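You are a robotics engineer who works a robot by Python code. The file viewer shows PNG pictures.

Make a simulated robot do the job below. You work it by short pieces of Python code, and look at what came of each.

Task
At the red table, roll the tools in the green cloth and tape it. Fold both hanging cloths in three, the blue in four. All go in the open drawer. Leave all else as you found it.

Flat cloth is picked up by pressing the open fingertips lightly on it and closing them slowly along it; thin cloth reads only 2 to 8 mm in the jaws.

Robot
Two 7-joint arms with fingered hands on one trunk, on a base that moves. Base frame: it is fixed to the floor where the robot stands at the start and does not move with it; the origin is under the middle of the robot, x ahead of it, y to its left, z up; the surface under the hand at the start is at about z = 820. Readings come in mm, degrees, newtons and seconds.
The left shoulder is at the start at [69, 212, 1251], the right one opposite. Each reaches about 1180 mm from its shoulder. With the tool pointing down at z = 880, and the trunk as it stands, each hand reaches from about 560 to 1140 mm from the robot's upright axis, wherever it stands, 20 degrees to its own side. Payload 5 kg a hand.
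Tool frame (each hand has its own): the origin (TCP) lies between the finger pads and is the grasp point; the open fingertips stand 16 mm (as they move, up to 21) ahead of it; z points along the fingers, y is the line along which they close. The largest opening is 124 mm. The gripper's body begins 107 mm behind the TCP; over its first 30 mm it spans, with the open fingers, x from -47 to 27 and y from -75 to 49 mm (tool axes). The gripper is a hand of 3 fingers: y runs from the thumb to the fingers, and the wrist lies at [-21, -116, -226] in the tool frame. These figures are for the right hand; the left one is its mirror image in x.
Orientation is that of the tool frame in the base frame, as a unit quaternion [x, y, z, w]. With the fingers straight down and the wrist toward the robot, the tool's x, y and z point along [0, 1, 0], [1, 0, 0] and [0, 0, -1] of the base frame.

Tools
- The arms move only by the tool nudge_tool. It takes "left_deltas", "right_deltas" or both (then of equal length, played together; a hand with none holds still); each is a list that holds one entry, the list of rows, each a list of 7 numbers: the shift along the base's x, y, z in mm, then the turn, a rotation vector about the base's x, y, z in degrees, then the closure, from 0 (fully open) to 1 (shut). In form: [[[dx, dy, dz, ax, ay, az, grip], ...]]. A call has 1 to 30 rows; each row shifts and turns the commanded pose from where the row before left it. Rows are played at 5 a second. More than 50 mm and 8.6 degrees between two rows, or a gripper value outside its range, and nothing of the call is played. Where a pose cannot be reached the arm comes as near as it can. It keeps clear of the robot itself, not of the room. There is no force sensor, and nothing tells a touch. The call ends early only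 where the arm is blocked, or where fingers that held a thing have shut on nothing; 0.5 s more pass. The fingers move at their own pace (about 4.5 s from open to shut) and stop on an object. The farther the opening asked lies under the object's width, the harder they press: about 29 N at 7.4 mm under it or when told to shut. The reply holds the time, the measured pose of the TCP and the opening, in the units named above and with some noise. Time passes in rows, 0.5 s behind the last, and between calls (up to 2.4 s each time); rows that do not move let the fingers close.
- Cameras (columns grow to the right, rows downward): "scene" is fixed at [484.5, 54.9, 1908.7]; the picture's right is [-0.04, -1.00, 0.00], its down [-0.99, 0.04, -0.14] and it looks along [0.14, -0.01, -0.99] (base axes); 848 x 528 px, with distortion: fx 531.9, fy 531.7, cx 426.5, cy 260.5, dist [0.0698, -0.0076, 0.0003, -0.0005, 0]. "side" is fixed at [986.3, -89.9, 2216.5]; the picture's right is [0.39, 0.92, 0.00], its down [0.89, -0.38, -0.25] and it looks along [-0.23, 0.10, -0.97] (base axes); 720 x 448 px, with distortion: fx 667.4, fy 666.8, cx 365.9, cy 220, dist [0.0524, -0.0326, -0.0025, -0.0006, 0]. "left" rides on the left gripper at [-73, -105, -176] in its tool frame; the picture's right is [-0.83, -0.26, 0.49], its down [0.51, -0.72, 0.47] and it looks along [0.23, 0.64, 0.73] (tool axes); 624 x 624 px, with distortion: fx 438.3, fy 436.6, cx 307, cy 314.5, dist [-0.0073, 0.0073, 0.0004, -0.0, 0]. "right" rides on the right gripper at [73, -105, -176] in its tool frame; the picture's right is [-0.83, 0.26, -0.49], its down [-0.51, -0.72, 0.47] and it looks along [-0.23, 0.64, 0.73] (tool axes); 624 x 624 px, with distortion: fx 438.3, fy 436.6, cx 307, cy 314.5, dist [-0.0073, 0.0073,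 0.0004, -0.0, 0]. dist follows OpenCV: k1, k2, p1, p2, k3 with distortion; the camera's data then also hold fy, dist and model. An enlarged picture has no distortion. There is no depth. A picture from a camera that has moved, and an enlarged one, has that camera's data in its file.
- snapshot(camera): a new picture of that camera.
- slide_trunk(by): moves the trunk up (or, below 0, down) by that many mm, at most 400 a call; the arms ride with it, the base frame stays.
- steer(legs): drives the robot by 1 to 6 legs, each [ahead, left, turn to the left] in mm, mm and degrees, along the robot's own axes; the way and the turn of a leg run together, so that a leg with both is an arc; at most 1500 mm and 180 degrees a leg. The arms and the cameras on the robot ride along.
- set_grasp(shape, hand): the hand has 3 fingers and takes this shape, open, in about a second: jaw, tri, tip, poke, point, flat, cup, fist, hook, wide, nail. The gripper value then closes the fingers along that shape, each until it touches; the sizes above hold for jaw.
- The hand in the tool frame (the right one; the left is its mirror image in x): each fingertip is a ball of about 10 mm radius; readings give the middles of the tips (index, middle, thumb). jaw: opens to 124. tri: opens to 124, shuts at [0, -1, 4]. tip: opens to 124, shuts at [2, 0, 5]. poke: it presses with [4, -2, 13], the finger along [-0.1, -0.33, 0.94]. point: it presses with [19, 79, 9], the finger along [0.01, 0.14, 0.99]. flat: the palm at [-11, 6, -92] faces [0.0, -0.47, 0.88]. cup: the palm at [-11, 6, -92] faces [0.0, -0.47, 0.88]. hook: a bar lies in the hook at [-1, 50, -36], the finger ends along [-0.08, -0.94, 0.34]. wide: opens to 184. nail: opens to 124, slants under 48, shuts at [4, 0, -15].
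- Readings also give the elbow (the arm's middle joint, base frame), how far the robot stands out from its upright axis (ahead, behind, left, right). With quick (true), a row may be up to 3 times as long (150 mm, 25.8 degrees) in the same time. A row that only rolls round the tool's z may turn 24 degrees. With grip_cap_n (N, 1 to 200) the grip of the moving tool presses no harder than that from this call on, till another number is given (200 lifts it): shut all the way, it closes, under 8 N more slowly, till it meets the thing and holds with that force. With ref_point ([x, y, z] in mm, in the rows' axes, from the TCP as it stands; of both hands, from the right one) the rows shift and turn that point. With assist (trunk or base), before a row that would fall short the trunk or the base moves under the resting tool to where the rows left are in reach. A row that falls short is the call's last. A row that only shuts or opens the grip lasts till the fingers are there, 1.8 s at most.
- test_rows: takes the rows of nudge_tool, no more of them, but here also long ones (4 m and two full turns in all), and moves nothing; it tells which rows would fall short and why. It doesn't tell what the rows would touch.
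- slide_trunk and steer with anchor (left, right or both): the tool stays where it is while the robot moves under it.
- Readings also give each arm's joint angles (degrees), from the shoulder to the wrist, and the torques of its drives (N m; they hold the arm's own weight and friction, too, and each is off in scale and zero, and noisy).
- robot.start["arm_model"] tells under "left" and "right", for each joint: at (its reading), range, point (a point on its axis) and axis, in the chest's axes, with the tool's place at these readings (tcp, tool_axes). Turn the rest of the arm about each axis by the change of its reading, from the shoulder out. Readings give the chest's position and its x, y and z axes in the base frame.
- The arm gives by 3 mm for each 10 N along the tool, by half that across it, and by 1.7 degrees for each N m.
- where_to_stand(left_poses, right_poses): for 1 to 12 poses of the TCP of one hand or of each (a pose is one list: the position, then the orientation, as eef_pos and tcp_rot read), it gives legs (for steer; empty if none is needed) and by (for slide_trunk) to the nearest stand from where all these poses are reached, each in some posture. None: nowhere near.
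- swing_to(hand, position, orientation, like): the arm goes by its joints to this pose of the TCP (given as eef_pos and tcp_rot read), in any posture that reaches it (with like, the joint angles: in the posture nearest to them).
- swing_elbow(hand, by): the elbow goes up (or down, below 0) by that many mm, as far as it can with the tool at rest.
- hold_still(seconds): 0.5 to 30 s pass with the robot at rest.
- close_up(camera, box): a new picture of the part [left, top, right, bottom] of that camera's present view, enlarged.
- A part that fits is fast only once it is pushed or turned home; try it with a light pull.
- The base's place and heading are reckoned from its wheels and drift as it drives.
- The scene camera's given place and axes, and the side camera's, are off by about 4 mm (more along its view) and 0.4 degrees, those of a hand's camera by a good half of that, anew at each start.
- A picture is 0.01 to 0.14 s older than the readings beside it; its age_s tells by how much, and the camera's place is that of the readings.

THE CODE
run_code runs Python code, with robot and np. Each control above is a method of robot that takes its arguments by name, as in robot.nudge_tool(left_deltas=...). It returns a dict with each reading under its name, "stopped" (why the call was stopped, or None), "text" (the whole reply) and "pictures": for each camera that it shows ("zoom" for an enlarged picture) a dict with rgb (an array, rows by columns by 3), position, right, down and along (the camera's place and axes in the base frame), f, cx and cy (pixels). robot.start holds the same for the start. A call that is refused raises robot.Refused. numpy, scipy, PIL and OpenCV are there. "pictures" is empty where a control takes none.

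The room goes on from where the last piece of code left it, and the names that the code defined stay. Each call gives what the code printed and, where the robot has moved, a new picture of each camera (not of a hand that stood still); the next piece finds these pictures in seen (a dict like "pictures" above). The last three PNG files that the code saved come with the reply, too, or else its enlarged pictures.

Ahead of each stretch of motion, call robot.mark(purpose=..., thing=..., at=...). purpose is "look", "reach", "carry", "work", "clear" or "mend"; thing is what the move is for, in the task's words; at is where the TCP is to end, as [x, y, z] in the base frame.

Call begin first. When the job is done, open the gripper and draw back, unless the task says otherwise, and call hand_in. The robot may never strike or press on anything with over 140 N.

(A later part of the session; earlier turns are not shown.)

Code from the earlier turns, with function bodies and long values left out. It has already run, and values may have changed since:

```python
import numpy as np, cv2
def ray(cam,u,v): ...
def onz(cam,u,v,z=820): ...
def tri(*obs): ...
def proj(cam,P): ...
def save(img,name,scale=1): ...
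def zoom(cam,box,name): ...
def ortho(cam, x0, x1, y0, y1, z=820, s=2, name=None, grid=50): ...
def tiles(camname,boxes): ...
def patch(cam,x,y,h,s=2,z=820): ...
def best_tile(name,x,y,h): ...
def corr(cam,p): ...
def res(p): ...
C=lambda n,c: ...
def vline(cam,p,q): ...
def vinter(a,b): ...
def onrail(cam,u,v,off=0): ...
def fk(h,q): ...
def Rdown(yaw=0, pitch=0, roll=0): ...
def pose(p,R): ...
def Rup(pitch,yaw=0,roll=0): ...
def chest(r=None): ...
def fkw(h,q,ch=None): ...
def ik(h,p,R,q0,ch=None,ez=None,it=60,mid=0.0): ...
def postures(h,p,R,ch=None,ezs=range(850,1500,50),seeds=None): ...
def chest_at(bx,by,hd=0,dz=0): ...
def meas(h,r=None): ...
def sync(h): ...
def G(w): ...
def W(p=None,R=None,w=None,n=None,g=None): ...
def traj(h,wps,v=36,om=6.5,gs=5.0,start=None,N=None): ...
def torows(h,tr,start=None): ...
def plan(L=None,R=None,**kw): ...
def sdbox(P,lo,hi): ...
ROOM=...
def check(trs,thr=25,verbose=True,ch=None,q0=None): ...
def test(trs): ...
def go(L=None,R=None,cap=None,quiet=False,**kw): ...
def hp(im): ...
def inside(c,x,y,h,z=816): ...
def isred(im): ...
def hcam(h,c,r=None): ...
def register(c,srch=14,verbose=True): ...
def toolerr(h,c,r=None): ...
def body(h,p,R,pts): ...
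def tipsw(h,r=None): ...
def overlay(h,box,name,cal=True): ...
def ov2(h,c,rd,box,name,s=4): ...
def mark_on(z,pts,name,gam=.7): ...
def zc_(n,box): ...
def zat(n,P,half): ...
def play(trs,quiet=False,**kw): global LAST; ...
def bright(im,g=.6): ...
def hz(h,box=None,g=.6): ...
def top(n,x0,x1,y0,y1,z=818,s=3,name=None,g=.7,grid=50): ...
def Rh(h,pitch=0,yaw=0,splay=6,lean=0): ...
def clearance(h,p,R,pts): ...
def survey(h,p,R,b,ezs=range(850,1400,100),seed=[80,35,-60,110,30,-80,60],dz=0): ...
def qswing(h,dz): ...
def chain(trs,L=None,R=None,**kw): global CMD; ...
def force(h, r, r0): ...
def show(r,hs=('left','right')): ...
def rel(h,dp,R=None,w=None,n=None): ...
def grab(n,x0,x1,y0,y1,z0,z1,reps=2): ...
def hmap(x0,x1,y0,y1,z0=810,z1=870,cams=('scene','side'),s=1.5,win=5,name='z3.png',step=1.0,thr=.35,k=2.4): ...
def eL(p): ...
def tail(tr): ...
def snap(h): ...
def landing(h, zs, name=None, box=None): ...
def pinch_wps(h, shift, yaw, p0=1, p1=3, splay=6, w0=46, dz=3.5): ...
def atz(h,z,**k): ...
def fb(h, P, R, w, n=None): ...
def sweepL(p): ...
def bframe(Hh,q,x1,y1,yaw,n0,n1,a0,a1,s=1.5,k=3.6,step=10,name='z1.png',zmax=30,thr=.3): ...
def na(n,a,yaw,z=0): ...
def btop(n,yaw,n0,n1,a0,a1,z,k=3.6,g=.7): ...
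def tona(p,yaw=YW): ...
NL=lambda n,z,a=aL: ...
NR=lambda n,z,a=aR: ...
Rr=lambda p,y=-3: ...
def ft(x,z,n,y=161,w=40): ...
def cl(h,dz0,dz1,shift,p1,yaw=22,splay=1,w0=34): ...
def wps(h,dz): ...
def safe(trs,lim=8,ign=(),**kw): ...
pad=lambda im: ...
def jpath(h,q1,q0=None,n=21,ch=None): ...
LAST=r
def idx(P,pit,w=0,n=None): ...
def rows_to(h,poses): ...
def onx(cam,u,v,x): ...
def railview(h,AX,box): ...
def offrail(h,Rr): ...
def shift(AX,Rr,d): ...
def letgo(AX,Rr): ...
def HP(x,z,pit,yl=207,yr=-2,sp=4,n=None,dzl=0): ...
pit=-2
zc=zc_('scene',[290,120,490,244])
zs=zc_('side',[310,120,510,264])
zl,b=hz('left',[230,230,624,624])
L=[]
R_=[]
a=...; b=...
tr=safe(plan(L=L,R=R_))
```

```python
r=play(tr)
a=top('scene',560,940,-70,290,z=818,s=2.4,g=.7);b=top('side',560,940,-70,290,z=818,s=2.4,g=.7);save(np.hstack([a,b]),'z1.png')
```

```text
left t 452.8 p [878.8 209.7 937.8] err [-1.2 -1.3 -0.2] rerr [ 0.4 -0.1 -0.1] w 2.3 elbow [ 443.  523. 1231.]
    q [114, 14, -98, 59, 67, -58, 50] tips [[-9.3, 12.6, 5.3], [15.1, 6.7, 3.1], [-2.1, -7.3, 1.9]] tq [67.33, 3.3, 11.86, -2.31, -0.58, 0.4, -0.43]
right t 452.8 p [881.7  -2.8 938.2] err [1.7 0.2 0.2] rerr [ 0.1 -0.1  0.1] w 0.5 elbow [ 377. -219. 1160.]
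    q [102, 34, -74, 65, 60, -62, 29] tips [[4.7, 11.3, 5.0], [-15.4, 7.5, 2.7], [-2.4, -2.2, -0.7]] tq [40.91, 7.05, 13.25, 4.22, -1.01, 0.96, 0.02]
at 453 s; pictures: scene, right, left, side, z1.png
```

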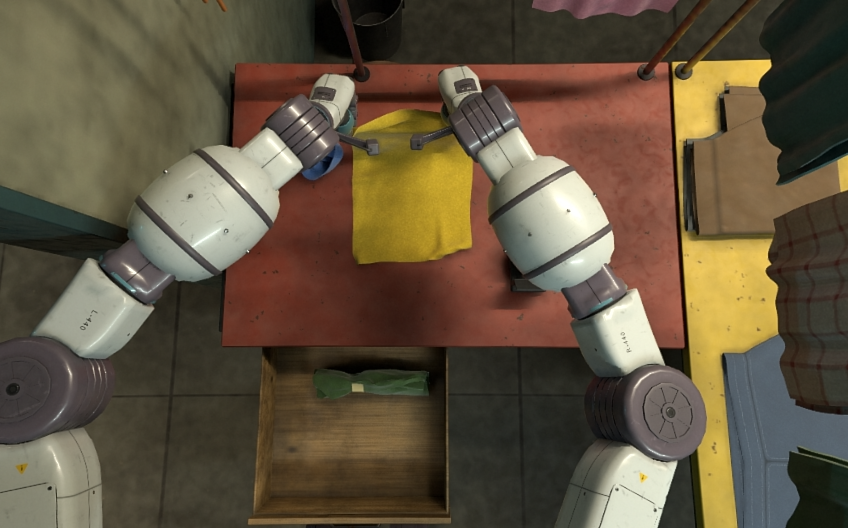

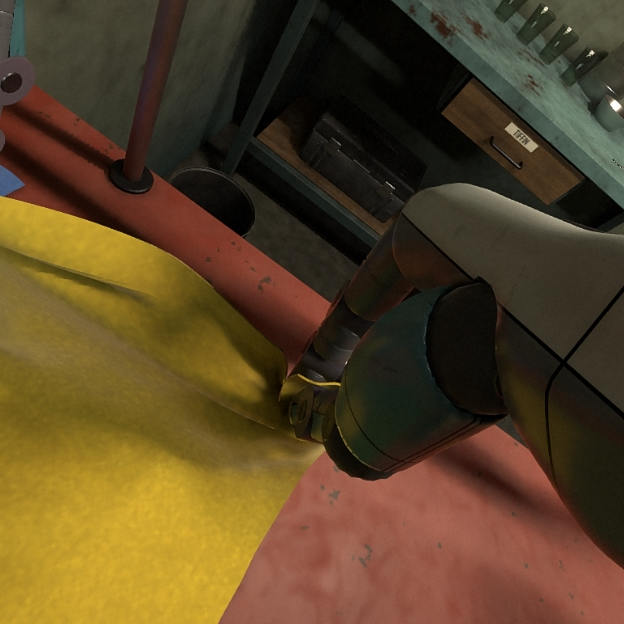

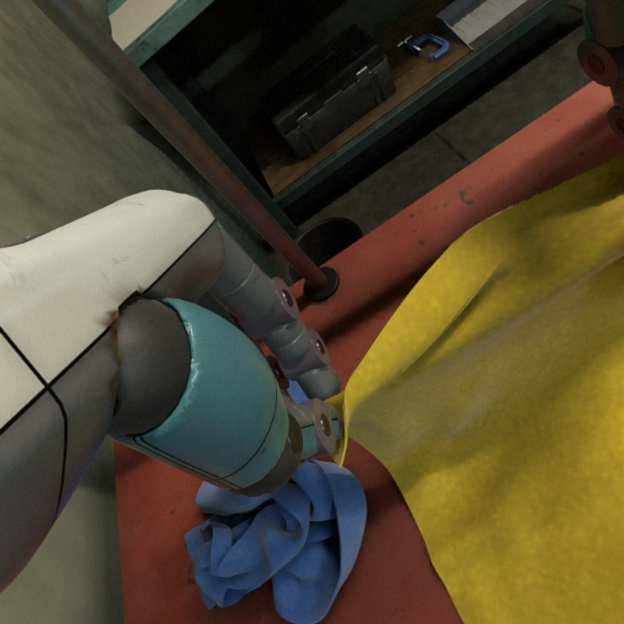

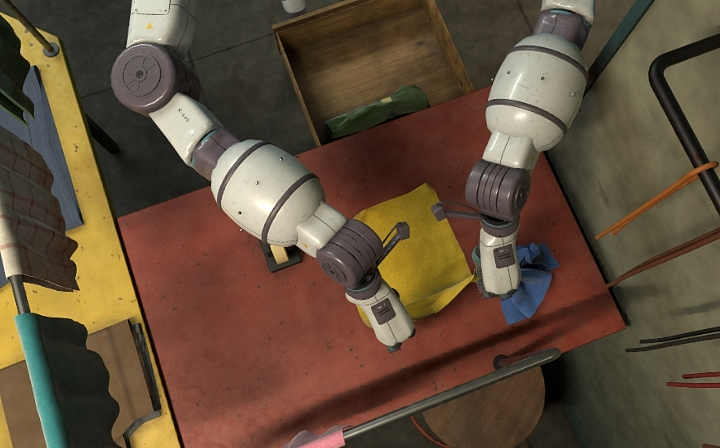

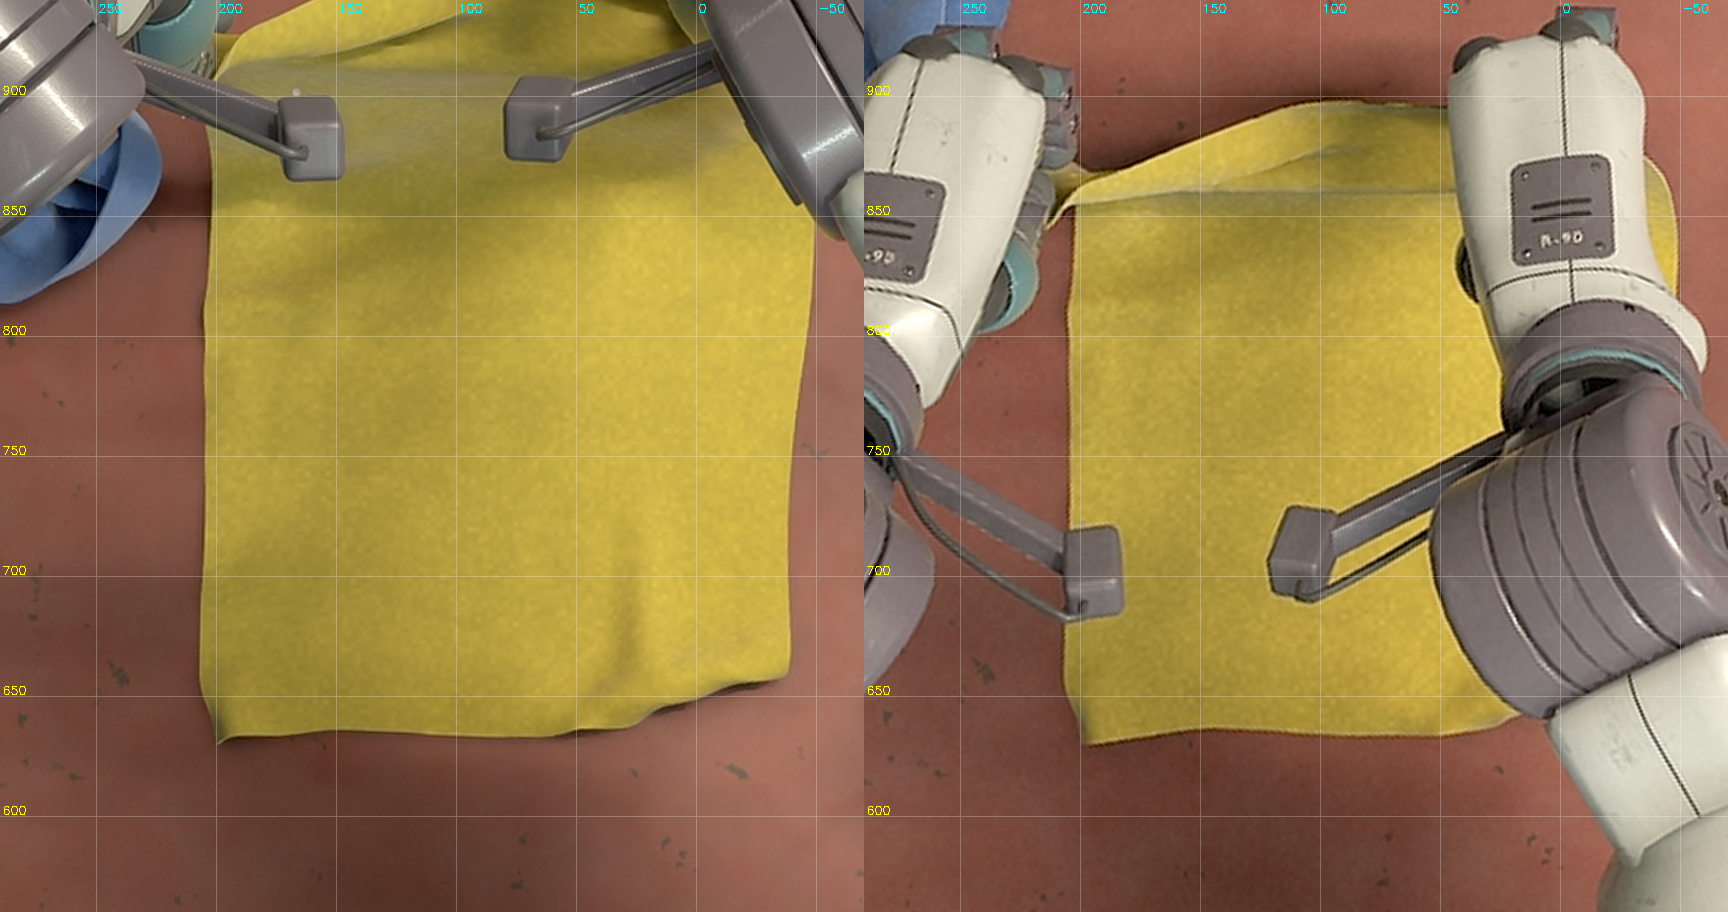

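```python
L=[];R_=[]
for x,z,pit,n in[(903,914,2,3),(884,897,12,3),(838,868,24,4),(798,846,32,4)]:
    a,b=HP(x,z,pit,yl=209,yr=-8,n=n,dzl=-2);L.append(a);R_.append(b)
robot.mark(purpose='work',thing='yellow cloth: first fold',at=[798,-8,846])
r=play(safe(plan(L=L,R=R_)))
a=top('scene',600,940,-70,270,z=820,s=2.4,g=.7);b=top('side',600,940,-70,270,z=820,s=2.4,g=.7);save(np.hstack([a,b]),'z1.png')
zl,b=hz('left',[260,200,624,564]);zr,a=hz('right',[0,200,364,564]);save(np.hstack([b,a]),'z2.png')
```

```text
left N 14 near: {} unreach [] elbow [ 406.  611. 1138.] q [ 103.   25. -106.   90.    1.  -62.  101.]
right N 14 near: {'tape': (-4, 'fore', 13)} unreach [] elbow [ 242. -315. 1038.] q [ 76.  48. -67.  95.  -2. -42.  73.]
arm-arm (44, 'cam', 'cam', 0)
Traceback (most recent call last):
  File "code229", line 5, in <module>
    r=play(safe(plan(L=L,R=R_)))
           ~~~~^^^^^^^^^^^^^^^^
  File "code163", line 8, in safe
    if bad or aa<8 or re.search(r'unreach \[\d',s): raise RuntimeError(f'not safe {bad} {aa}')
                                                    ^^^^^^^^^^^^^^^^^^^^^^^^^^^^^^^^^^^^^^^^^^
RuntimeError: not safe [('tape', -4)] 44
at 453 s; pictures: none, as the robot has not moved
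```

```python
ROOM['tape']=([556,-163,816],[600,-86,900])
r=play(safe(plan(L=L,R=R_),thr=40))
a=top('scene',600,940,-70,270,z=820,s=2.4,g=.7);b=top('side',600,940,-70,270,z=820,s=2.4,g=.7);save(np.hstack([a,b]),'z1.png')
zl,b=hz('left',[260,200,624,564]);zr,a=hz('right',[0,200,364,564]);save(np.hstack([b,a]),'z2.png')
```

```text
left N 14 near: {'wall': (39, 'fore', 4)} unreach [] elbow [ 406.  611. 1138.] q [ 103.   25. -106.   90.    1.  -62.  101.]
right N 14 near: {'disp': (35, 'fore', 13)} unreach [] elbow [ 242. -315. 1038.] q [ 76.  48. -67.  95.  -2. -42.  73.]
arm-arm (44, 'cam', 'cam', 0)
left t 456.2 p [798. 207. 845.] err [ 0. -2.  1.] rerr [ 0.1 -0.2 -0.1] w 2.3 elbow [ 406.  609. 1137.]
    q [103, 25, -105, 90, 0, -62, 101] tips [[-9.3, 12.6, 5.3], [15.1, 6.7, 3.1], [-2.1, -7.3, 1.9]] tq [55.52, 4.64, 13.48, 0.45, -0.93, -0.99, -0.49]
right t 456.2 p [799.5  -6.9 846.5] err [1.5 1.1 0.5] rerr [ 0.2 -0.1  0.2] w 0.0 elbow [ 242. -313. 1037.]
    q [76, 48, -67, 95, -2, -42, 72] tips [[4.7, 11.3, 5.0], [-15.4, 7.5, 2.7], [-1.1, -2.1, 0.0]] tq [31.04, 18.63, 15.59, 4.75, -1.61, -0.68, 0.04]
at 456 s; pictures: scene, right, left, side, z1.png, z2.png
```

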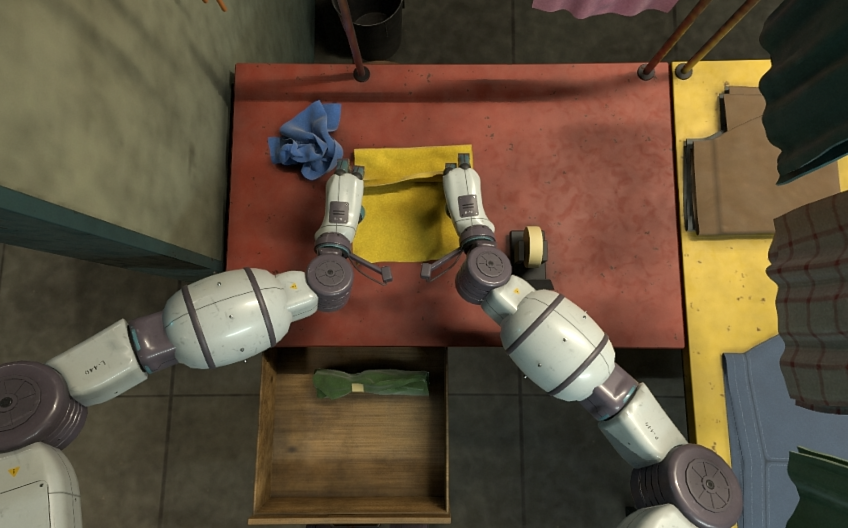

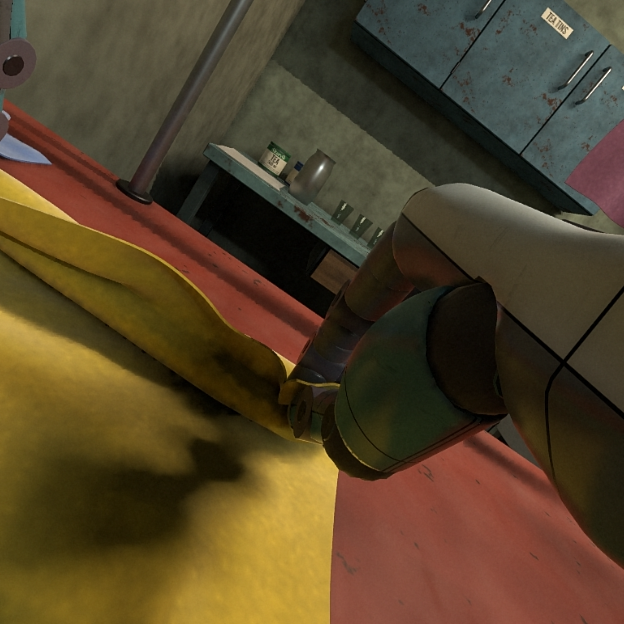

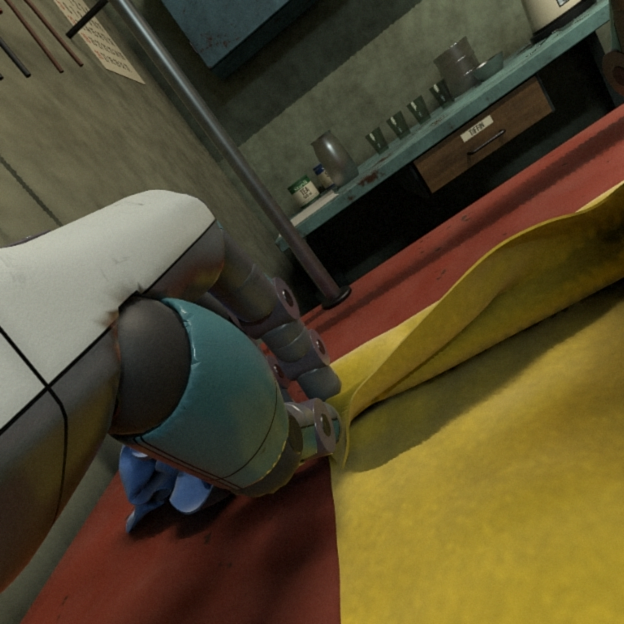

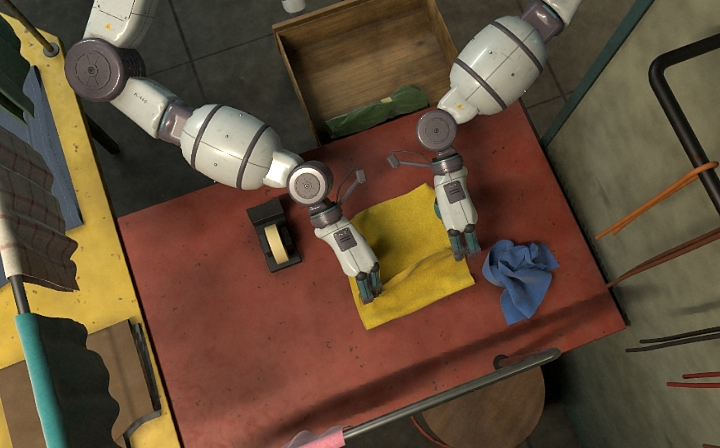

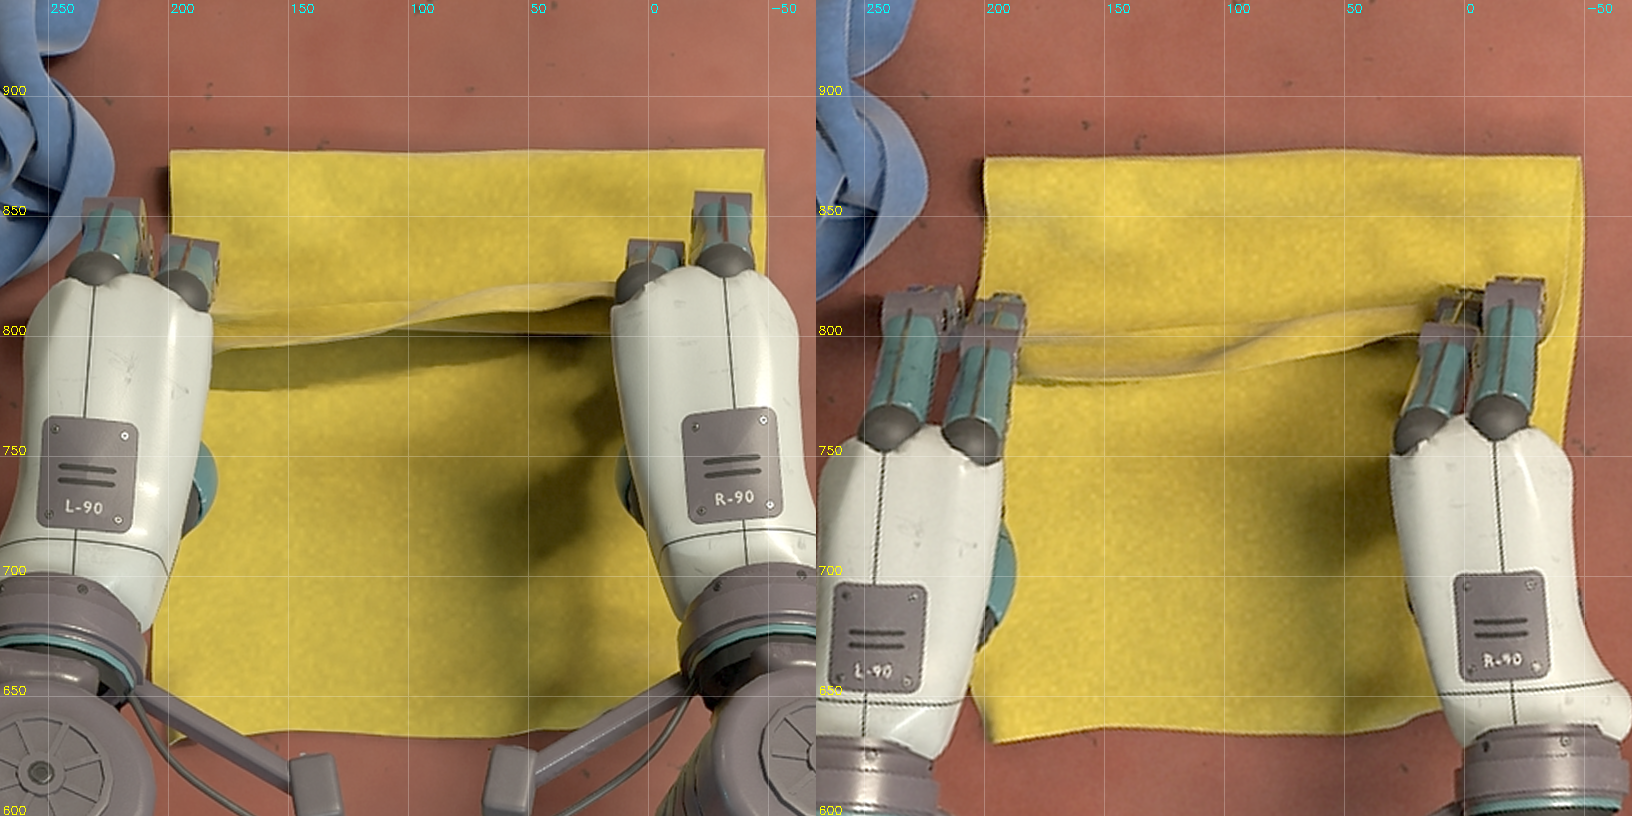

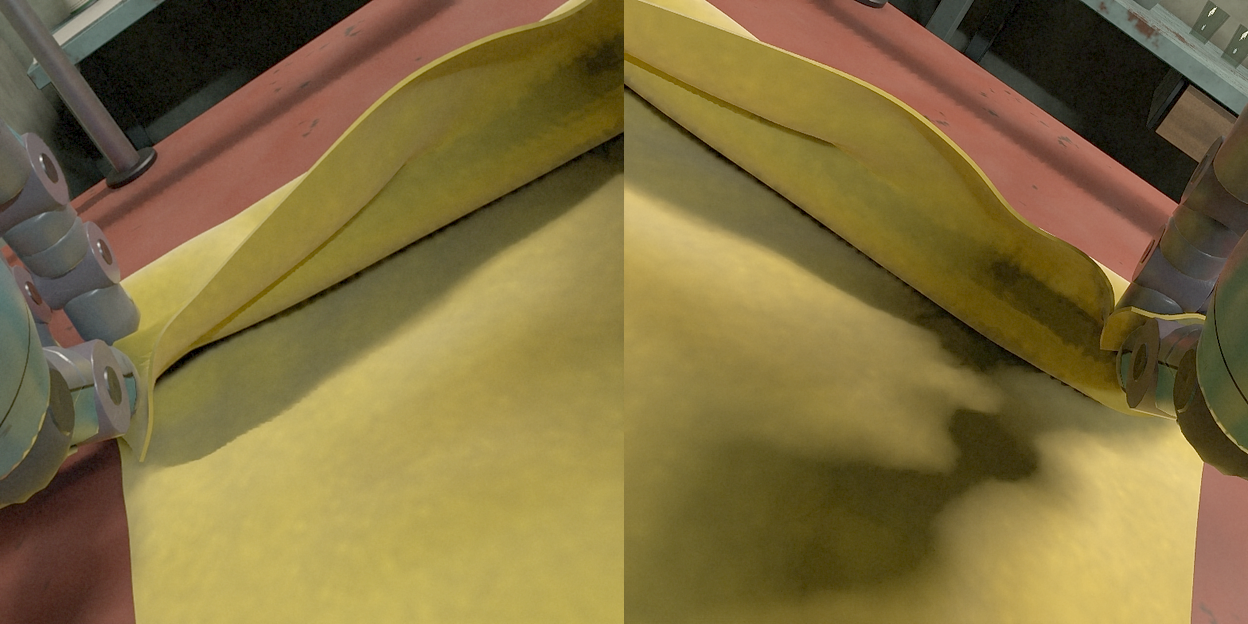

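```python
tr=safe(plan(L=[W([790,205,843],Rh('left',36,0,4),n=5)],R=[W([786,-9,850],Rh('right',35,-4,4),n=2.5),W([772,-11,845],Rh('right',37,-8,4),n=2.5)]),thr=40)
r=play(tr)
a=top('scene',600,940,-70,270,z=820,s=2.4,g=.7);b=top('side',600,940,-70,270,z=820,s=2.4,g=.7);save(np.hstack([a,b]),'z1.png')
zl,b=hz('left',[260,200,624,564]);zr,a=hz('right',[0,200,364,564]);save(np.hstack([b,a]),'z2.png')
```

```text
left N 5 near: {} unreach [] elbow [ 402.  611. 1126.] q [ 101.   25. -106.   91.   -6.  -65.  103.]
right N 5 near: {'disp': (37, 'fore', 0)} unreach [] elbow [ 221. -309. 1007.] q [ 69.  47. -63. 100. -14. -53.  80.]
arm-arm (19, 'cam', 'cam', 4)
left t 457.7 p [789.5 203.7 842.9] err [-0.5 -1.3 -0.1] rerr [-0.1 -0.2  0.1] w 2.3 elbow [ 403.  608. 1128.]
    q [101, 24, -106, 91, -6, -65, 104] tips [[-9.3, 12.6, 5.3], [15.1, 6.7, 3.1], [-2.1, -7.3, 1.9]] tq [55.76, 2.98, 13.65, 1.1, -1.07, -0.79, -0.31]
right t 457.7 p [773.3 -10.9 845.2] err [1.3 0.1 0.2] rerr [-0.1 -0.1  0.4] w 0.0 elbow [ 221. -308. 1006.]
    q [69, 47, -63, 100, -14, -52, 80] tips [[12.8, 10.5, 5.9], [-15.9, 5.1, 2.1], [2.2, -2.9, 1.1]] tq [29.13, 18.16, 14.82, 9.02, -1.7, -0.29, 0.06]
at 458 s; pictures: scene, right, left, side, z1.png, z2.png
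```

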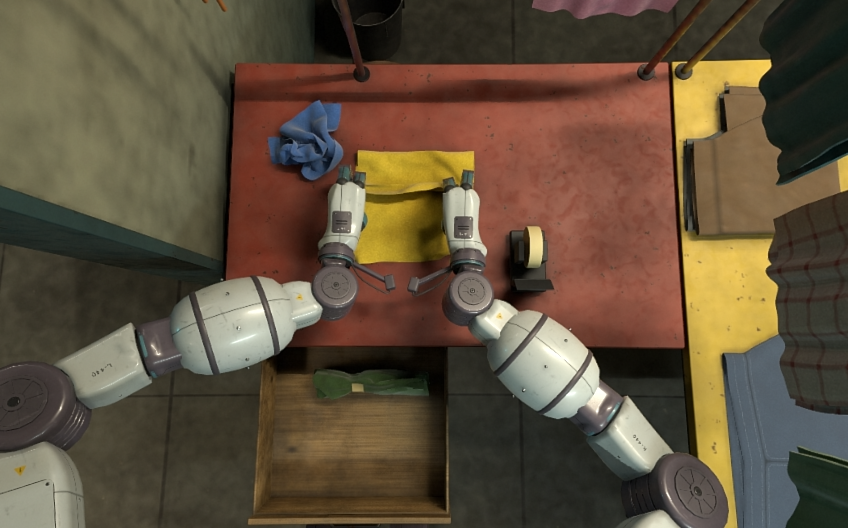

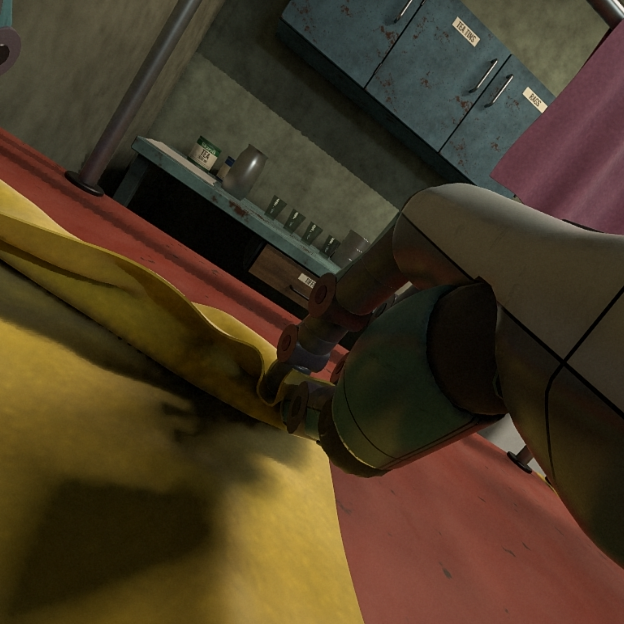

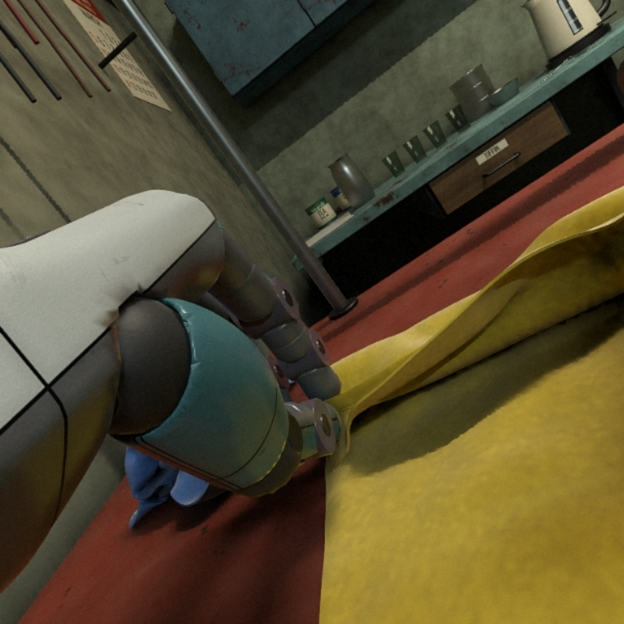

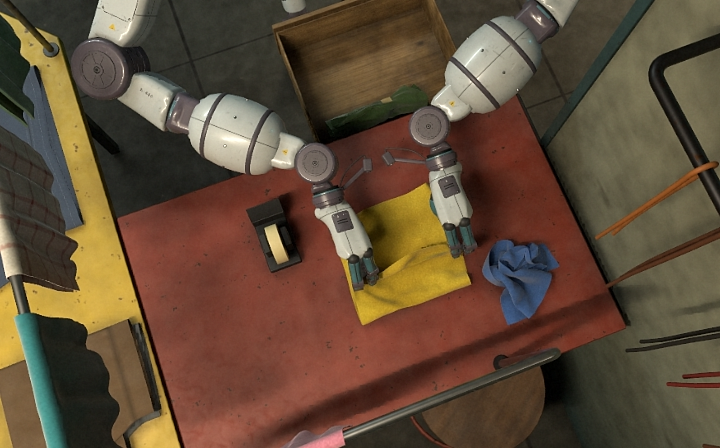

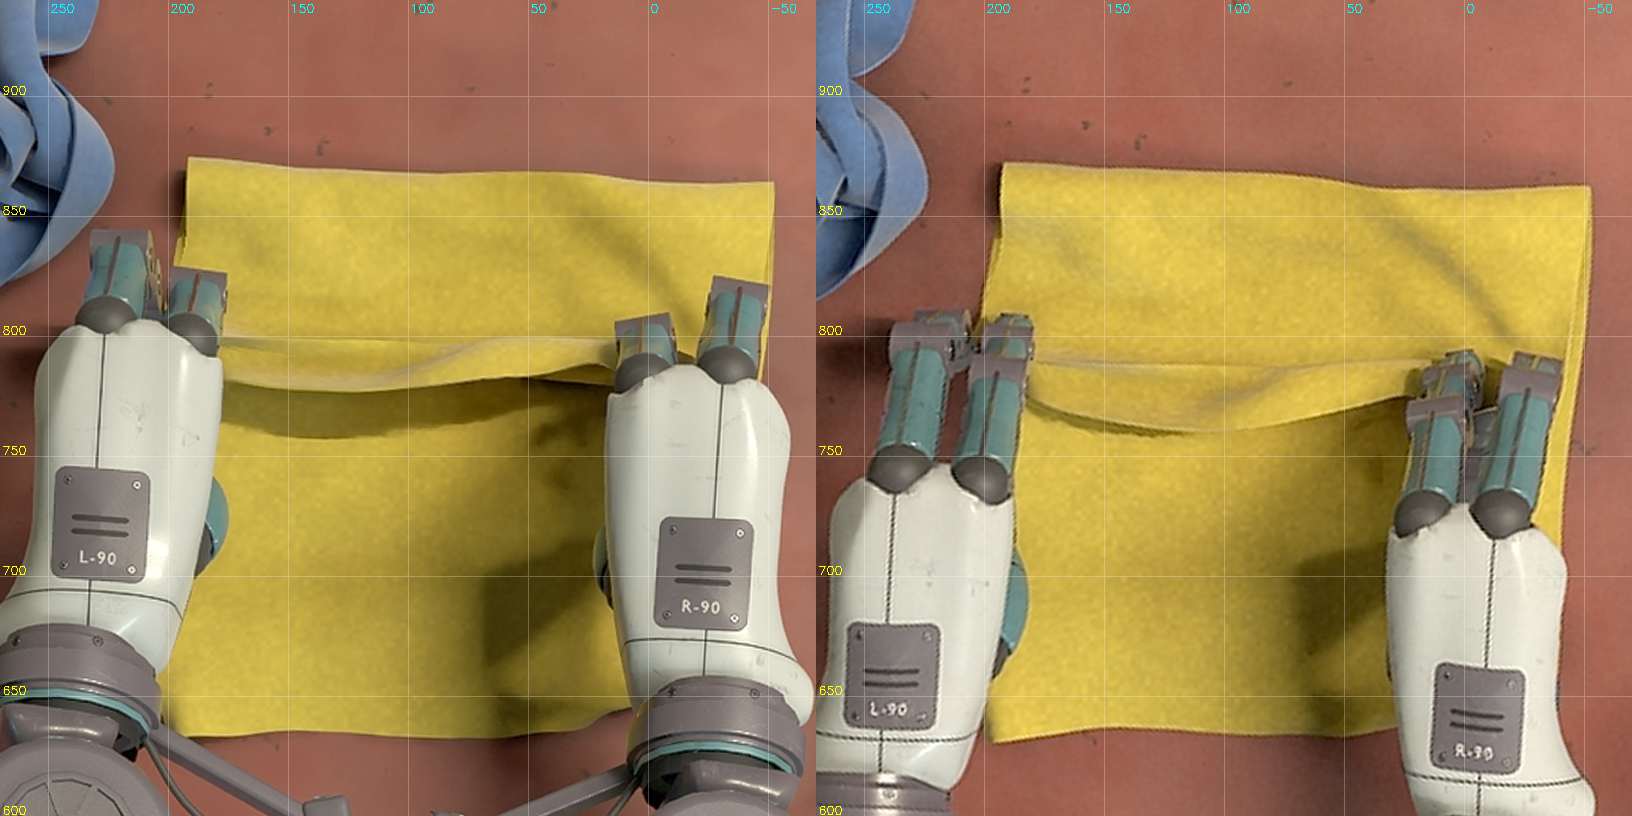

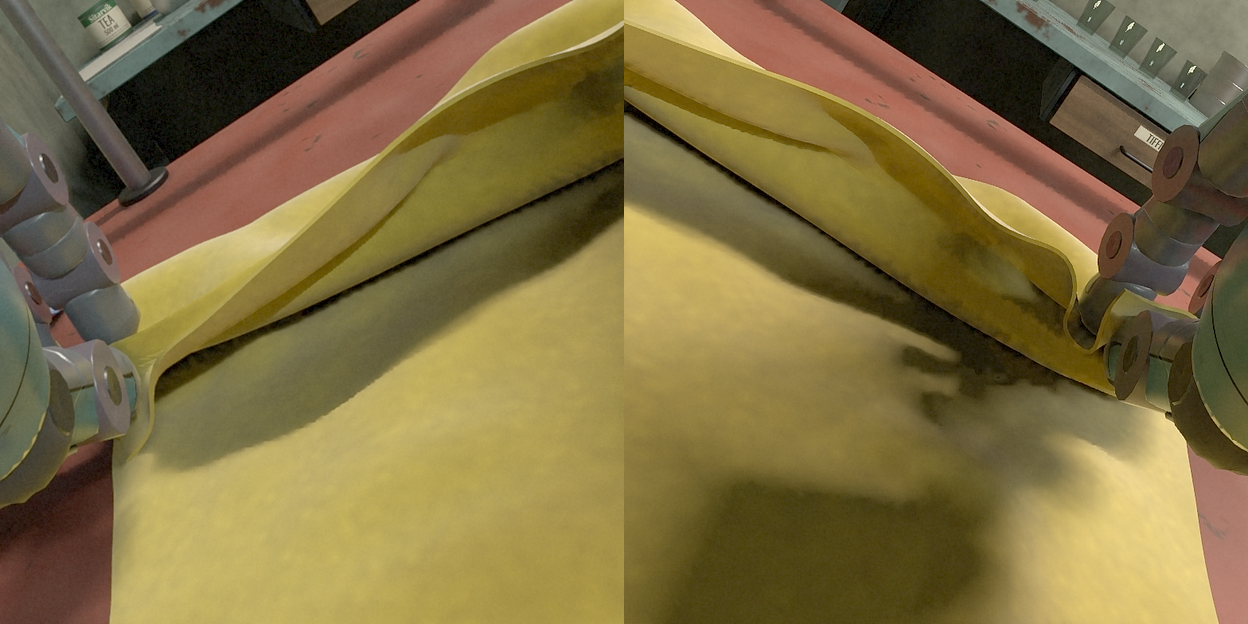

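```python
L=[W([788,203,843],Rh('left',28,0,4),14,n=3),W([778,197,843],Rh('left',14,0,4),30,n=3.5),W([735,193,842],Rh('left',9,0,4),32,n=4),W([685,193,868],Rh('left',4,0,4),36,n=3.5)]
R_=[W([771,-11,846],Rh('right',29,-6,4),14,n=3),W([762,-10,846],Rh('right',14,-2,4),30,n=3.5),W([722,-10,844],Rh('right',9,0,4),32,n=4),W([688,-12,870],Rh('right',4,0,4),36,n=3.5)]
robot.mark(purpose='work',thing='yellow cloth: smooth the first fold and reach for the near hem',at=[688,-12,870])
r=play(safe(plan(L=L,R=R_),thr=40),grip_cap_n=12)
a=top('scene',600,940,-70,270,z=820,s=2.4,g=.7);b=top('side',600,940,-70,270,z=820,s=2.4,g=.7);save(np.hstack([a,b]),'z1.png')
zl,b=landing('left',817,box=[240,180,624,564]);zr,a=landing('right',818,box=[0,180,384,564]);save(np.hstack([b,a]),'z2.png')
```

```text
left N 14 near: {} unreach [] elbow [ 412.  624. 1203.] q [ 111.   27. -104.  100.   40.  -67.   86.]
right N 14 near: {'sidecloth': (35, 'fore', 13)} unreach [] elbow [ 240. -348. 1101.] q [ 85.  54. -69. 106.  40. -62.  52.]
arm-arm (21, 'cam', 'cam', 0)
left t 461.3 p [684.4 192.7 867.3] err [-0.6 -0.3 -0.7] rerr [ 0.2 -0.4  0.3] w 35.1 elbow [ 412.  624. 1201.]
    q [111, 27, -104, 100, 39, -67, 86] tips [[-9.2, 27.0, 4.9], [15.6, 27.2, 5.4], [-0.2, -28.8, 4.0]] tq [55.06, -0.4, 14.32, 0.66, -0.67, 0.18, -0.31]
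right t 461.3 p [688.1 -13.3 868.9] err [ 0.1 -1.3 -1.1] rerr [-0.1 -0.5 -0. ] w 34.6 elbow [ 239. -350. 1102.]
    q [85, 54, -70, 106, 39, -62, 53] tips [[9.2, 27.3, 5.0], [-15.9, 28.2, 5.1], [-0.1, -28.9, 4.4]] tq [29.83, 11.41, 15.48, 6.54, -0.7, 1.05, 0.08]
at 461 s; pictures: scene, right, left, side, z1.png, z2.png
```

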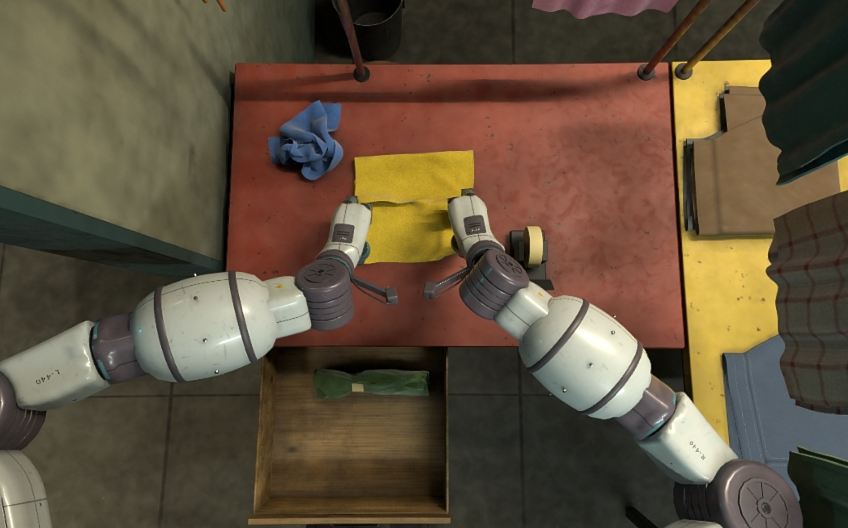

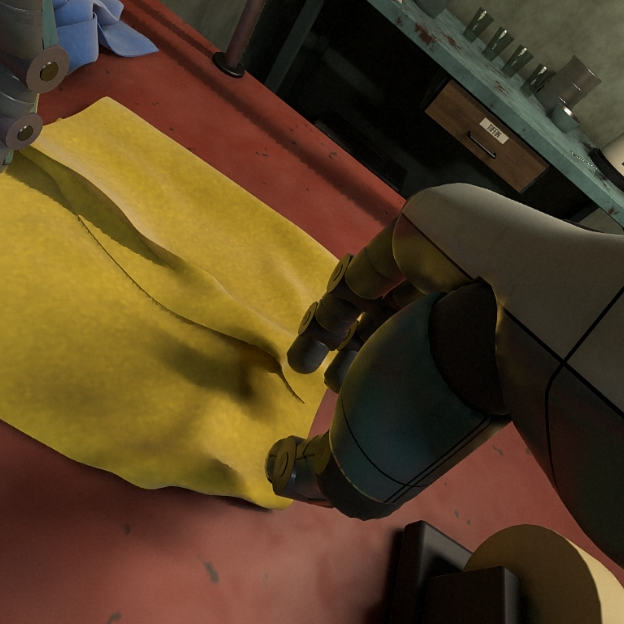

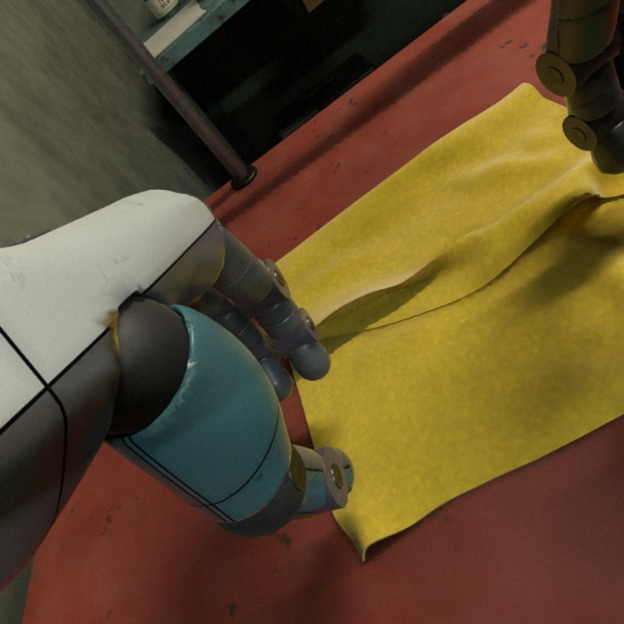

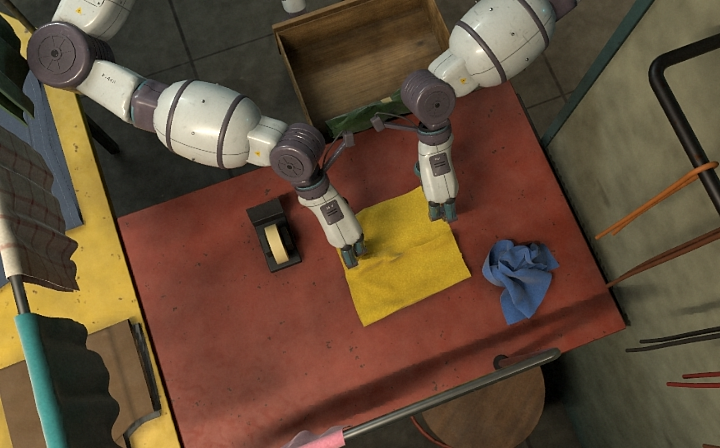

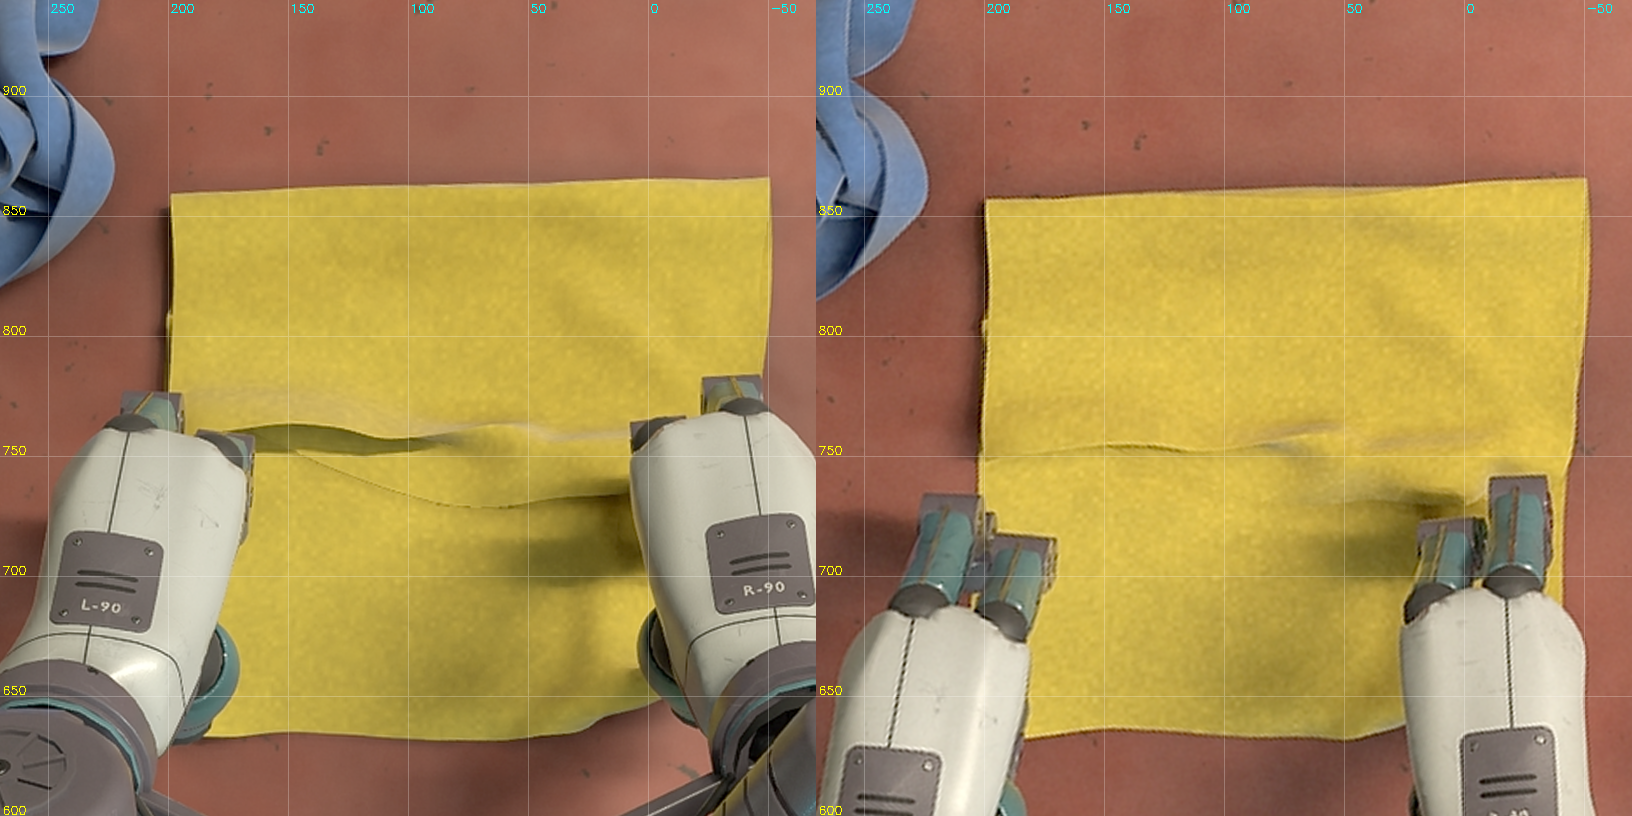

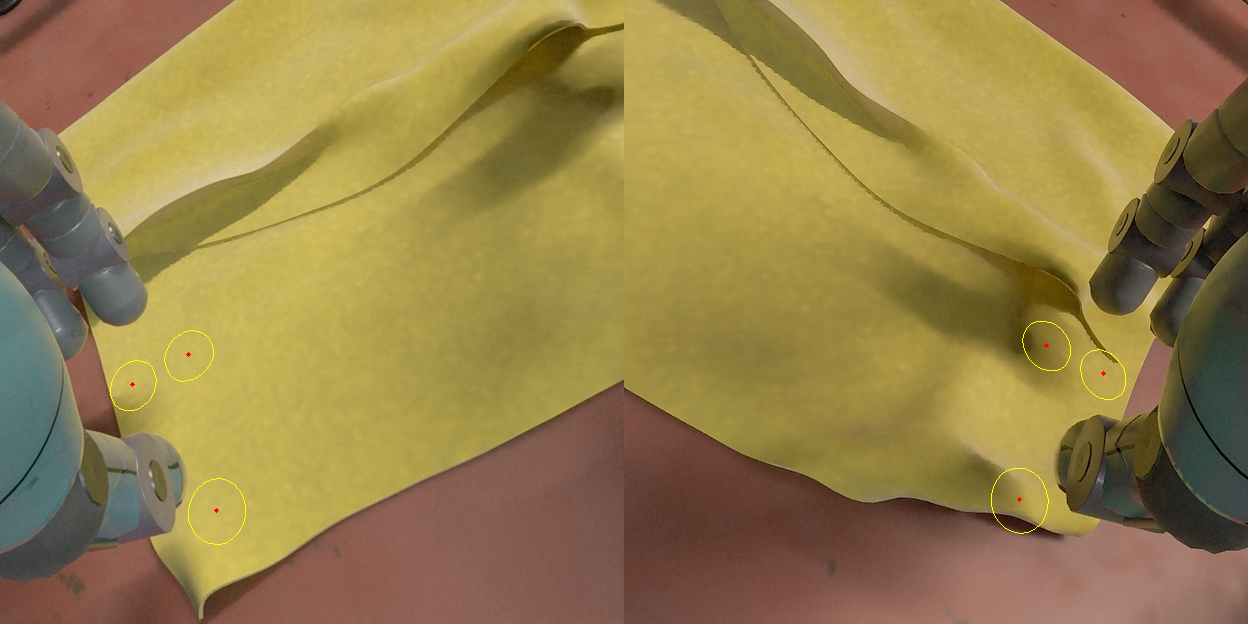

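```python
zr,a=hz('right',[130,400,330,600],g=.55);save(a,'z1.png')
Hh,q,im=hmap(620,890,-70,220,k=3.2,win=2.5,thr=.3,z0=808,z1=850,name='z2.png')
```

```text
at 461 s; pictures: z1.png, z2.png
```

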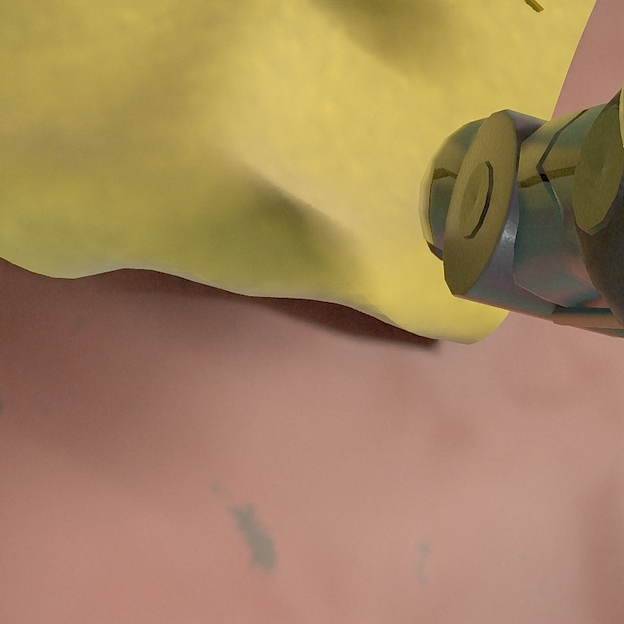

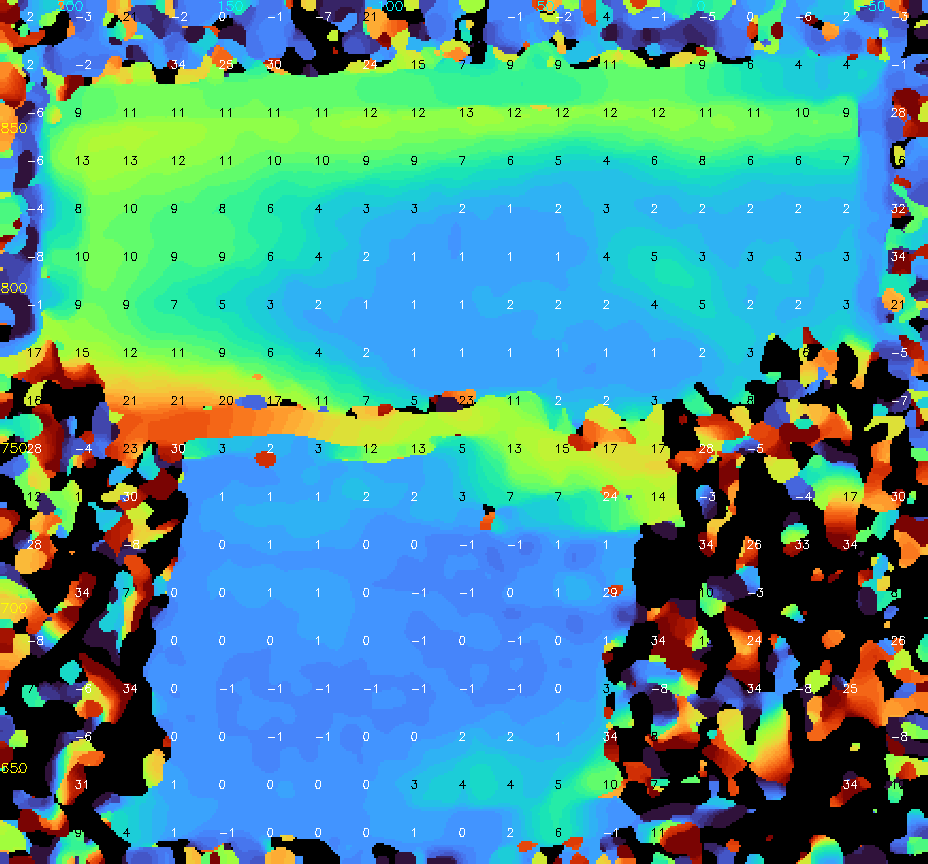

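```python
import inspect
s=snap('scene');d=snap('side')
from PIL import Image
save(np.hstack([cv2.resize(s['rgb'],(1060,660)),cv2.resize(d['rgb'],(1060,660))]),'z1.png')
im=top('scene',580,1060,-150,420,z=818,s=1.8,name='z2.png')
Hh,q,im=hmap(610,900,-80,230,k=3,win=2.5,thr=.3,z0=808,z1=848,name='z3.png')
print(LAST['text'])
```

```text
time: 461.3
left_eef_pos: [684.4, 192.7, 867.3]
left_tcp_rot: [0.729, 0.683, 0.029, 0.025]
left_gripper_width: 35.1
left_shape: jaw
left_fingertips: [[-9.2, 27.0, 4.9], [15.6, 27.2, 5.4], [-0.2, -28.8, 4.0]]
left_joint angles: [111.0, 26.6, -103.7, 100.4, 39.2, -67.2, 86.1]
left_joint torques: [55.06, -0.4, 14.32, 0.66, -0.67, 0.18, -0.31]
left_elbow: [412.0, 623.8, 1201.0]
right_eef_pos: [688.1, -13.3, 868.9]
right_tcp_rot: [0.682, 0.731, 0.026, 0.029]
right_gripper_width: 34.6
right_shape: jaw
right_fingertips: [[9.2, 27.3, 5.0], [-15.9, 28.2, 5.1], [-0.1, -28.9, 4.4]]
right_joint angles: [85.2, 54.2, -69.9, 105.8, 39.3, -61.5, 52.9]
right_joint torques: [29.83, 11.41, 15.48, 6.54, -0.7, 1.05, 0.08]
right_elbow: [239.0, -349.9, 1101.9]
left joints allow a turn about the tool's z of: [50.0, -110.0]
right joints allow a turn about the tool's z of: [130.0, -200.0]
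trunk travel left (down, up): [-445.0, 119.0]
robot x, y, heading: [-96.0, 228.6, 0.1]
stands out: [860.0, 260.0, 470.0, 670.0]
chest position: [-47.5, 230.5, 1259.3]
chest axes: [[0.8969, -0.0016, -0.4423], [0.0018, 1.0, 0.0001], [0.4423, -0.0009, 0.8969]]
at 461 s; pictures: z2.png, z3.png
```

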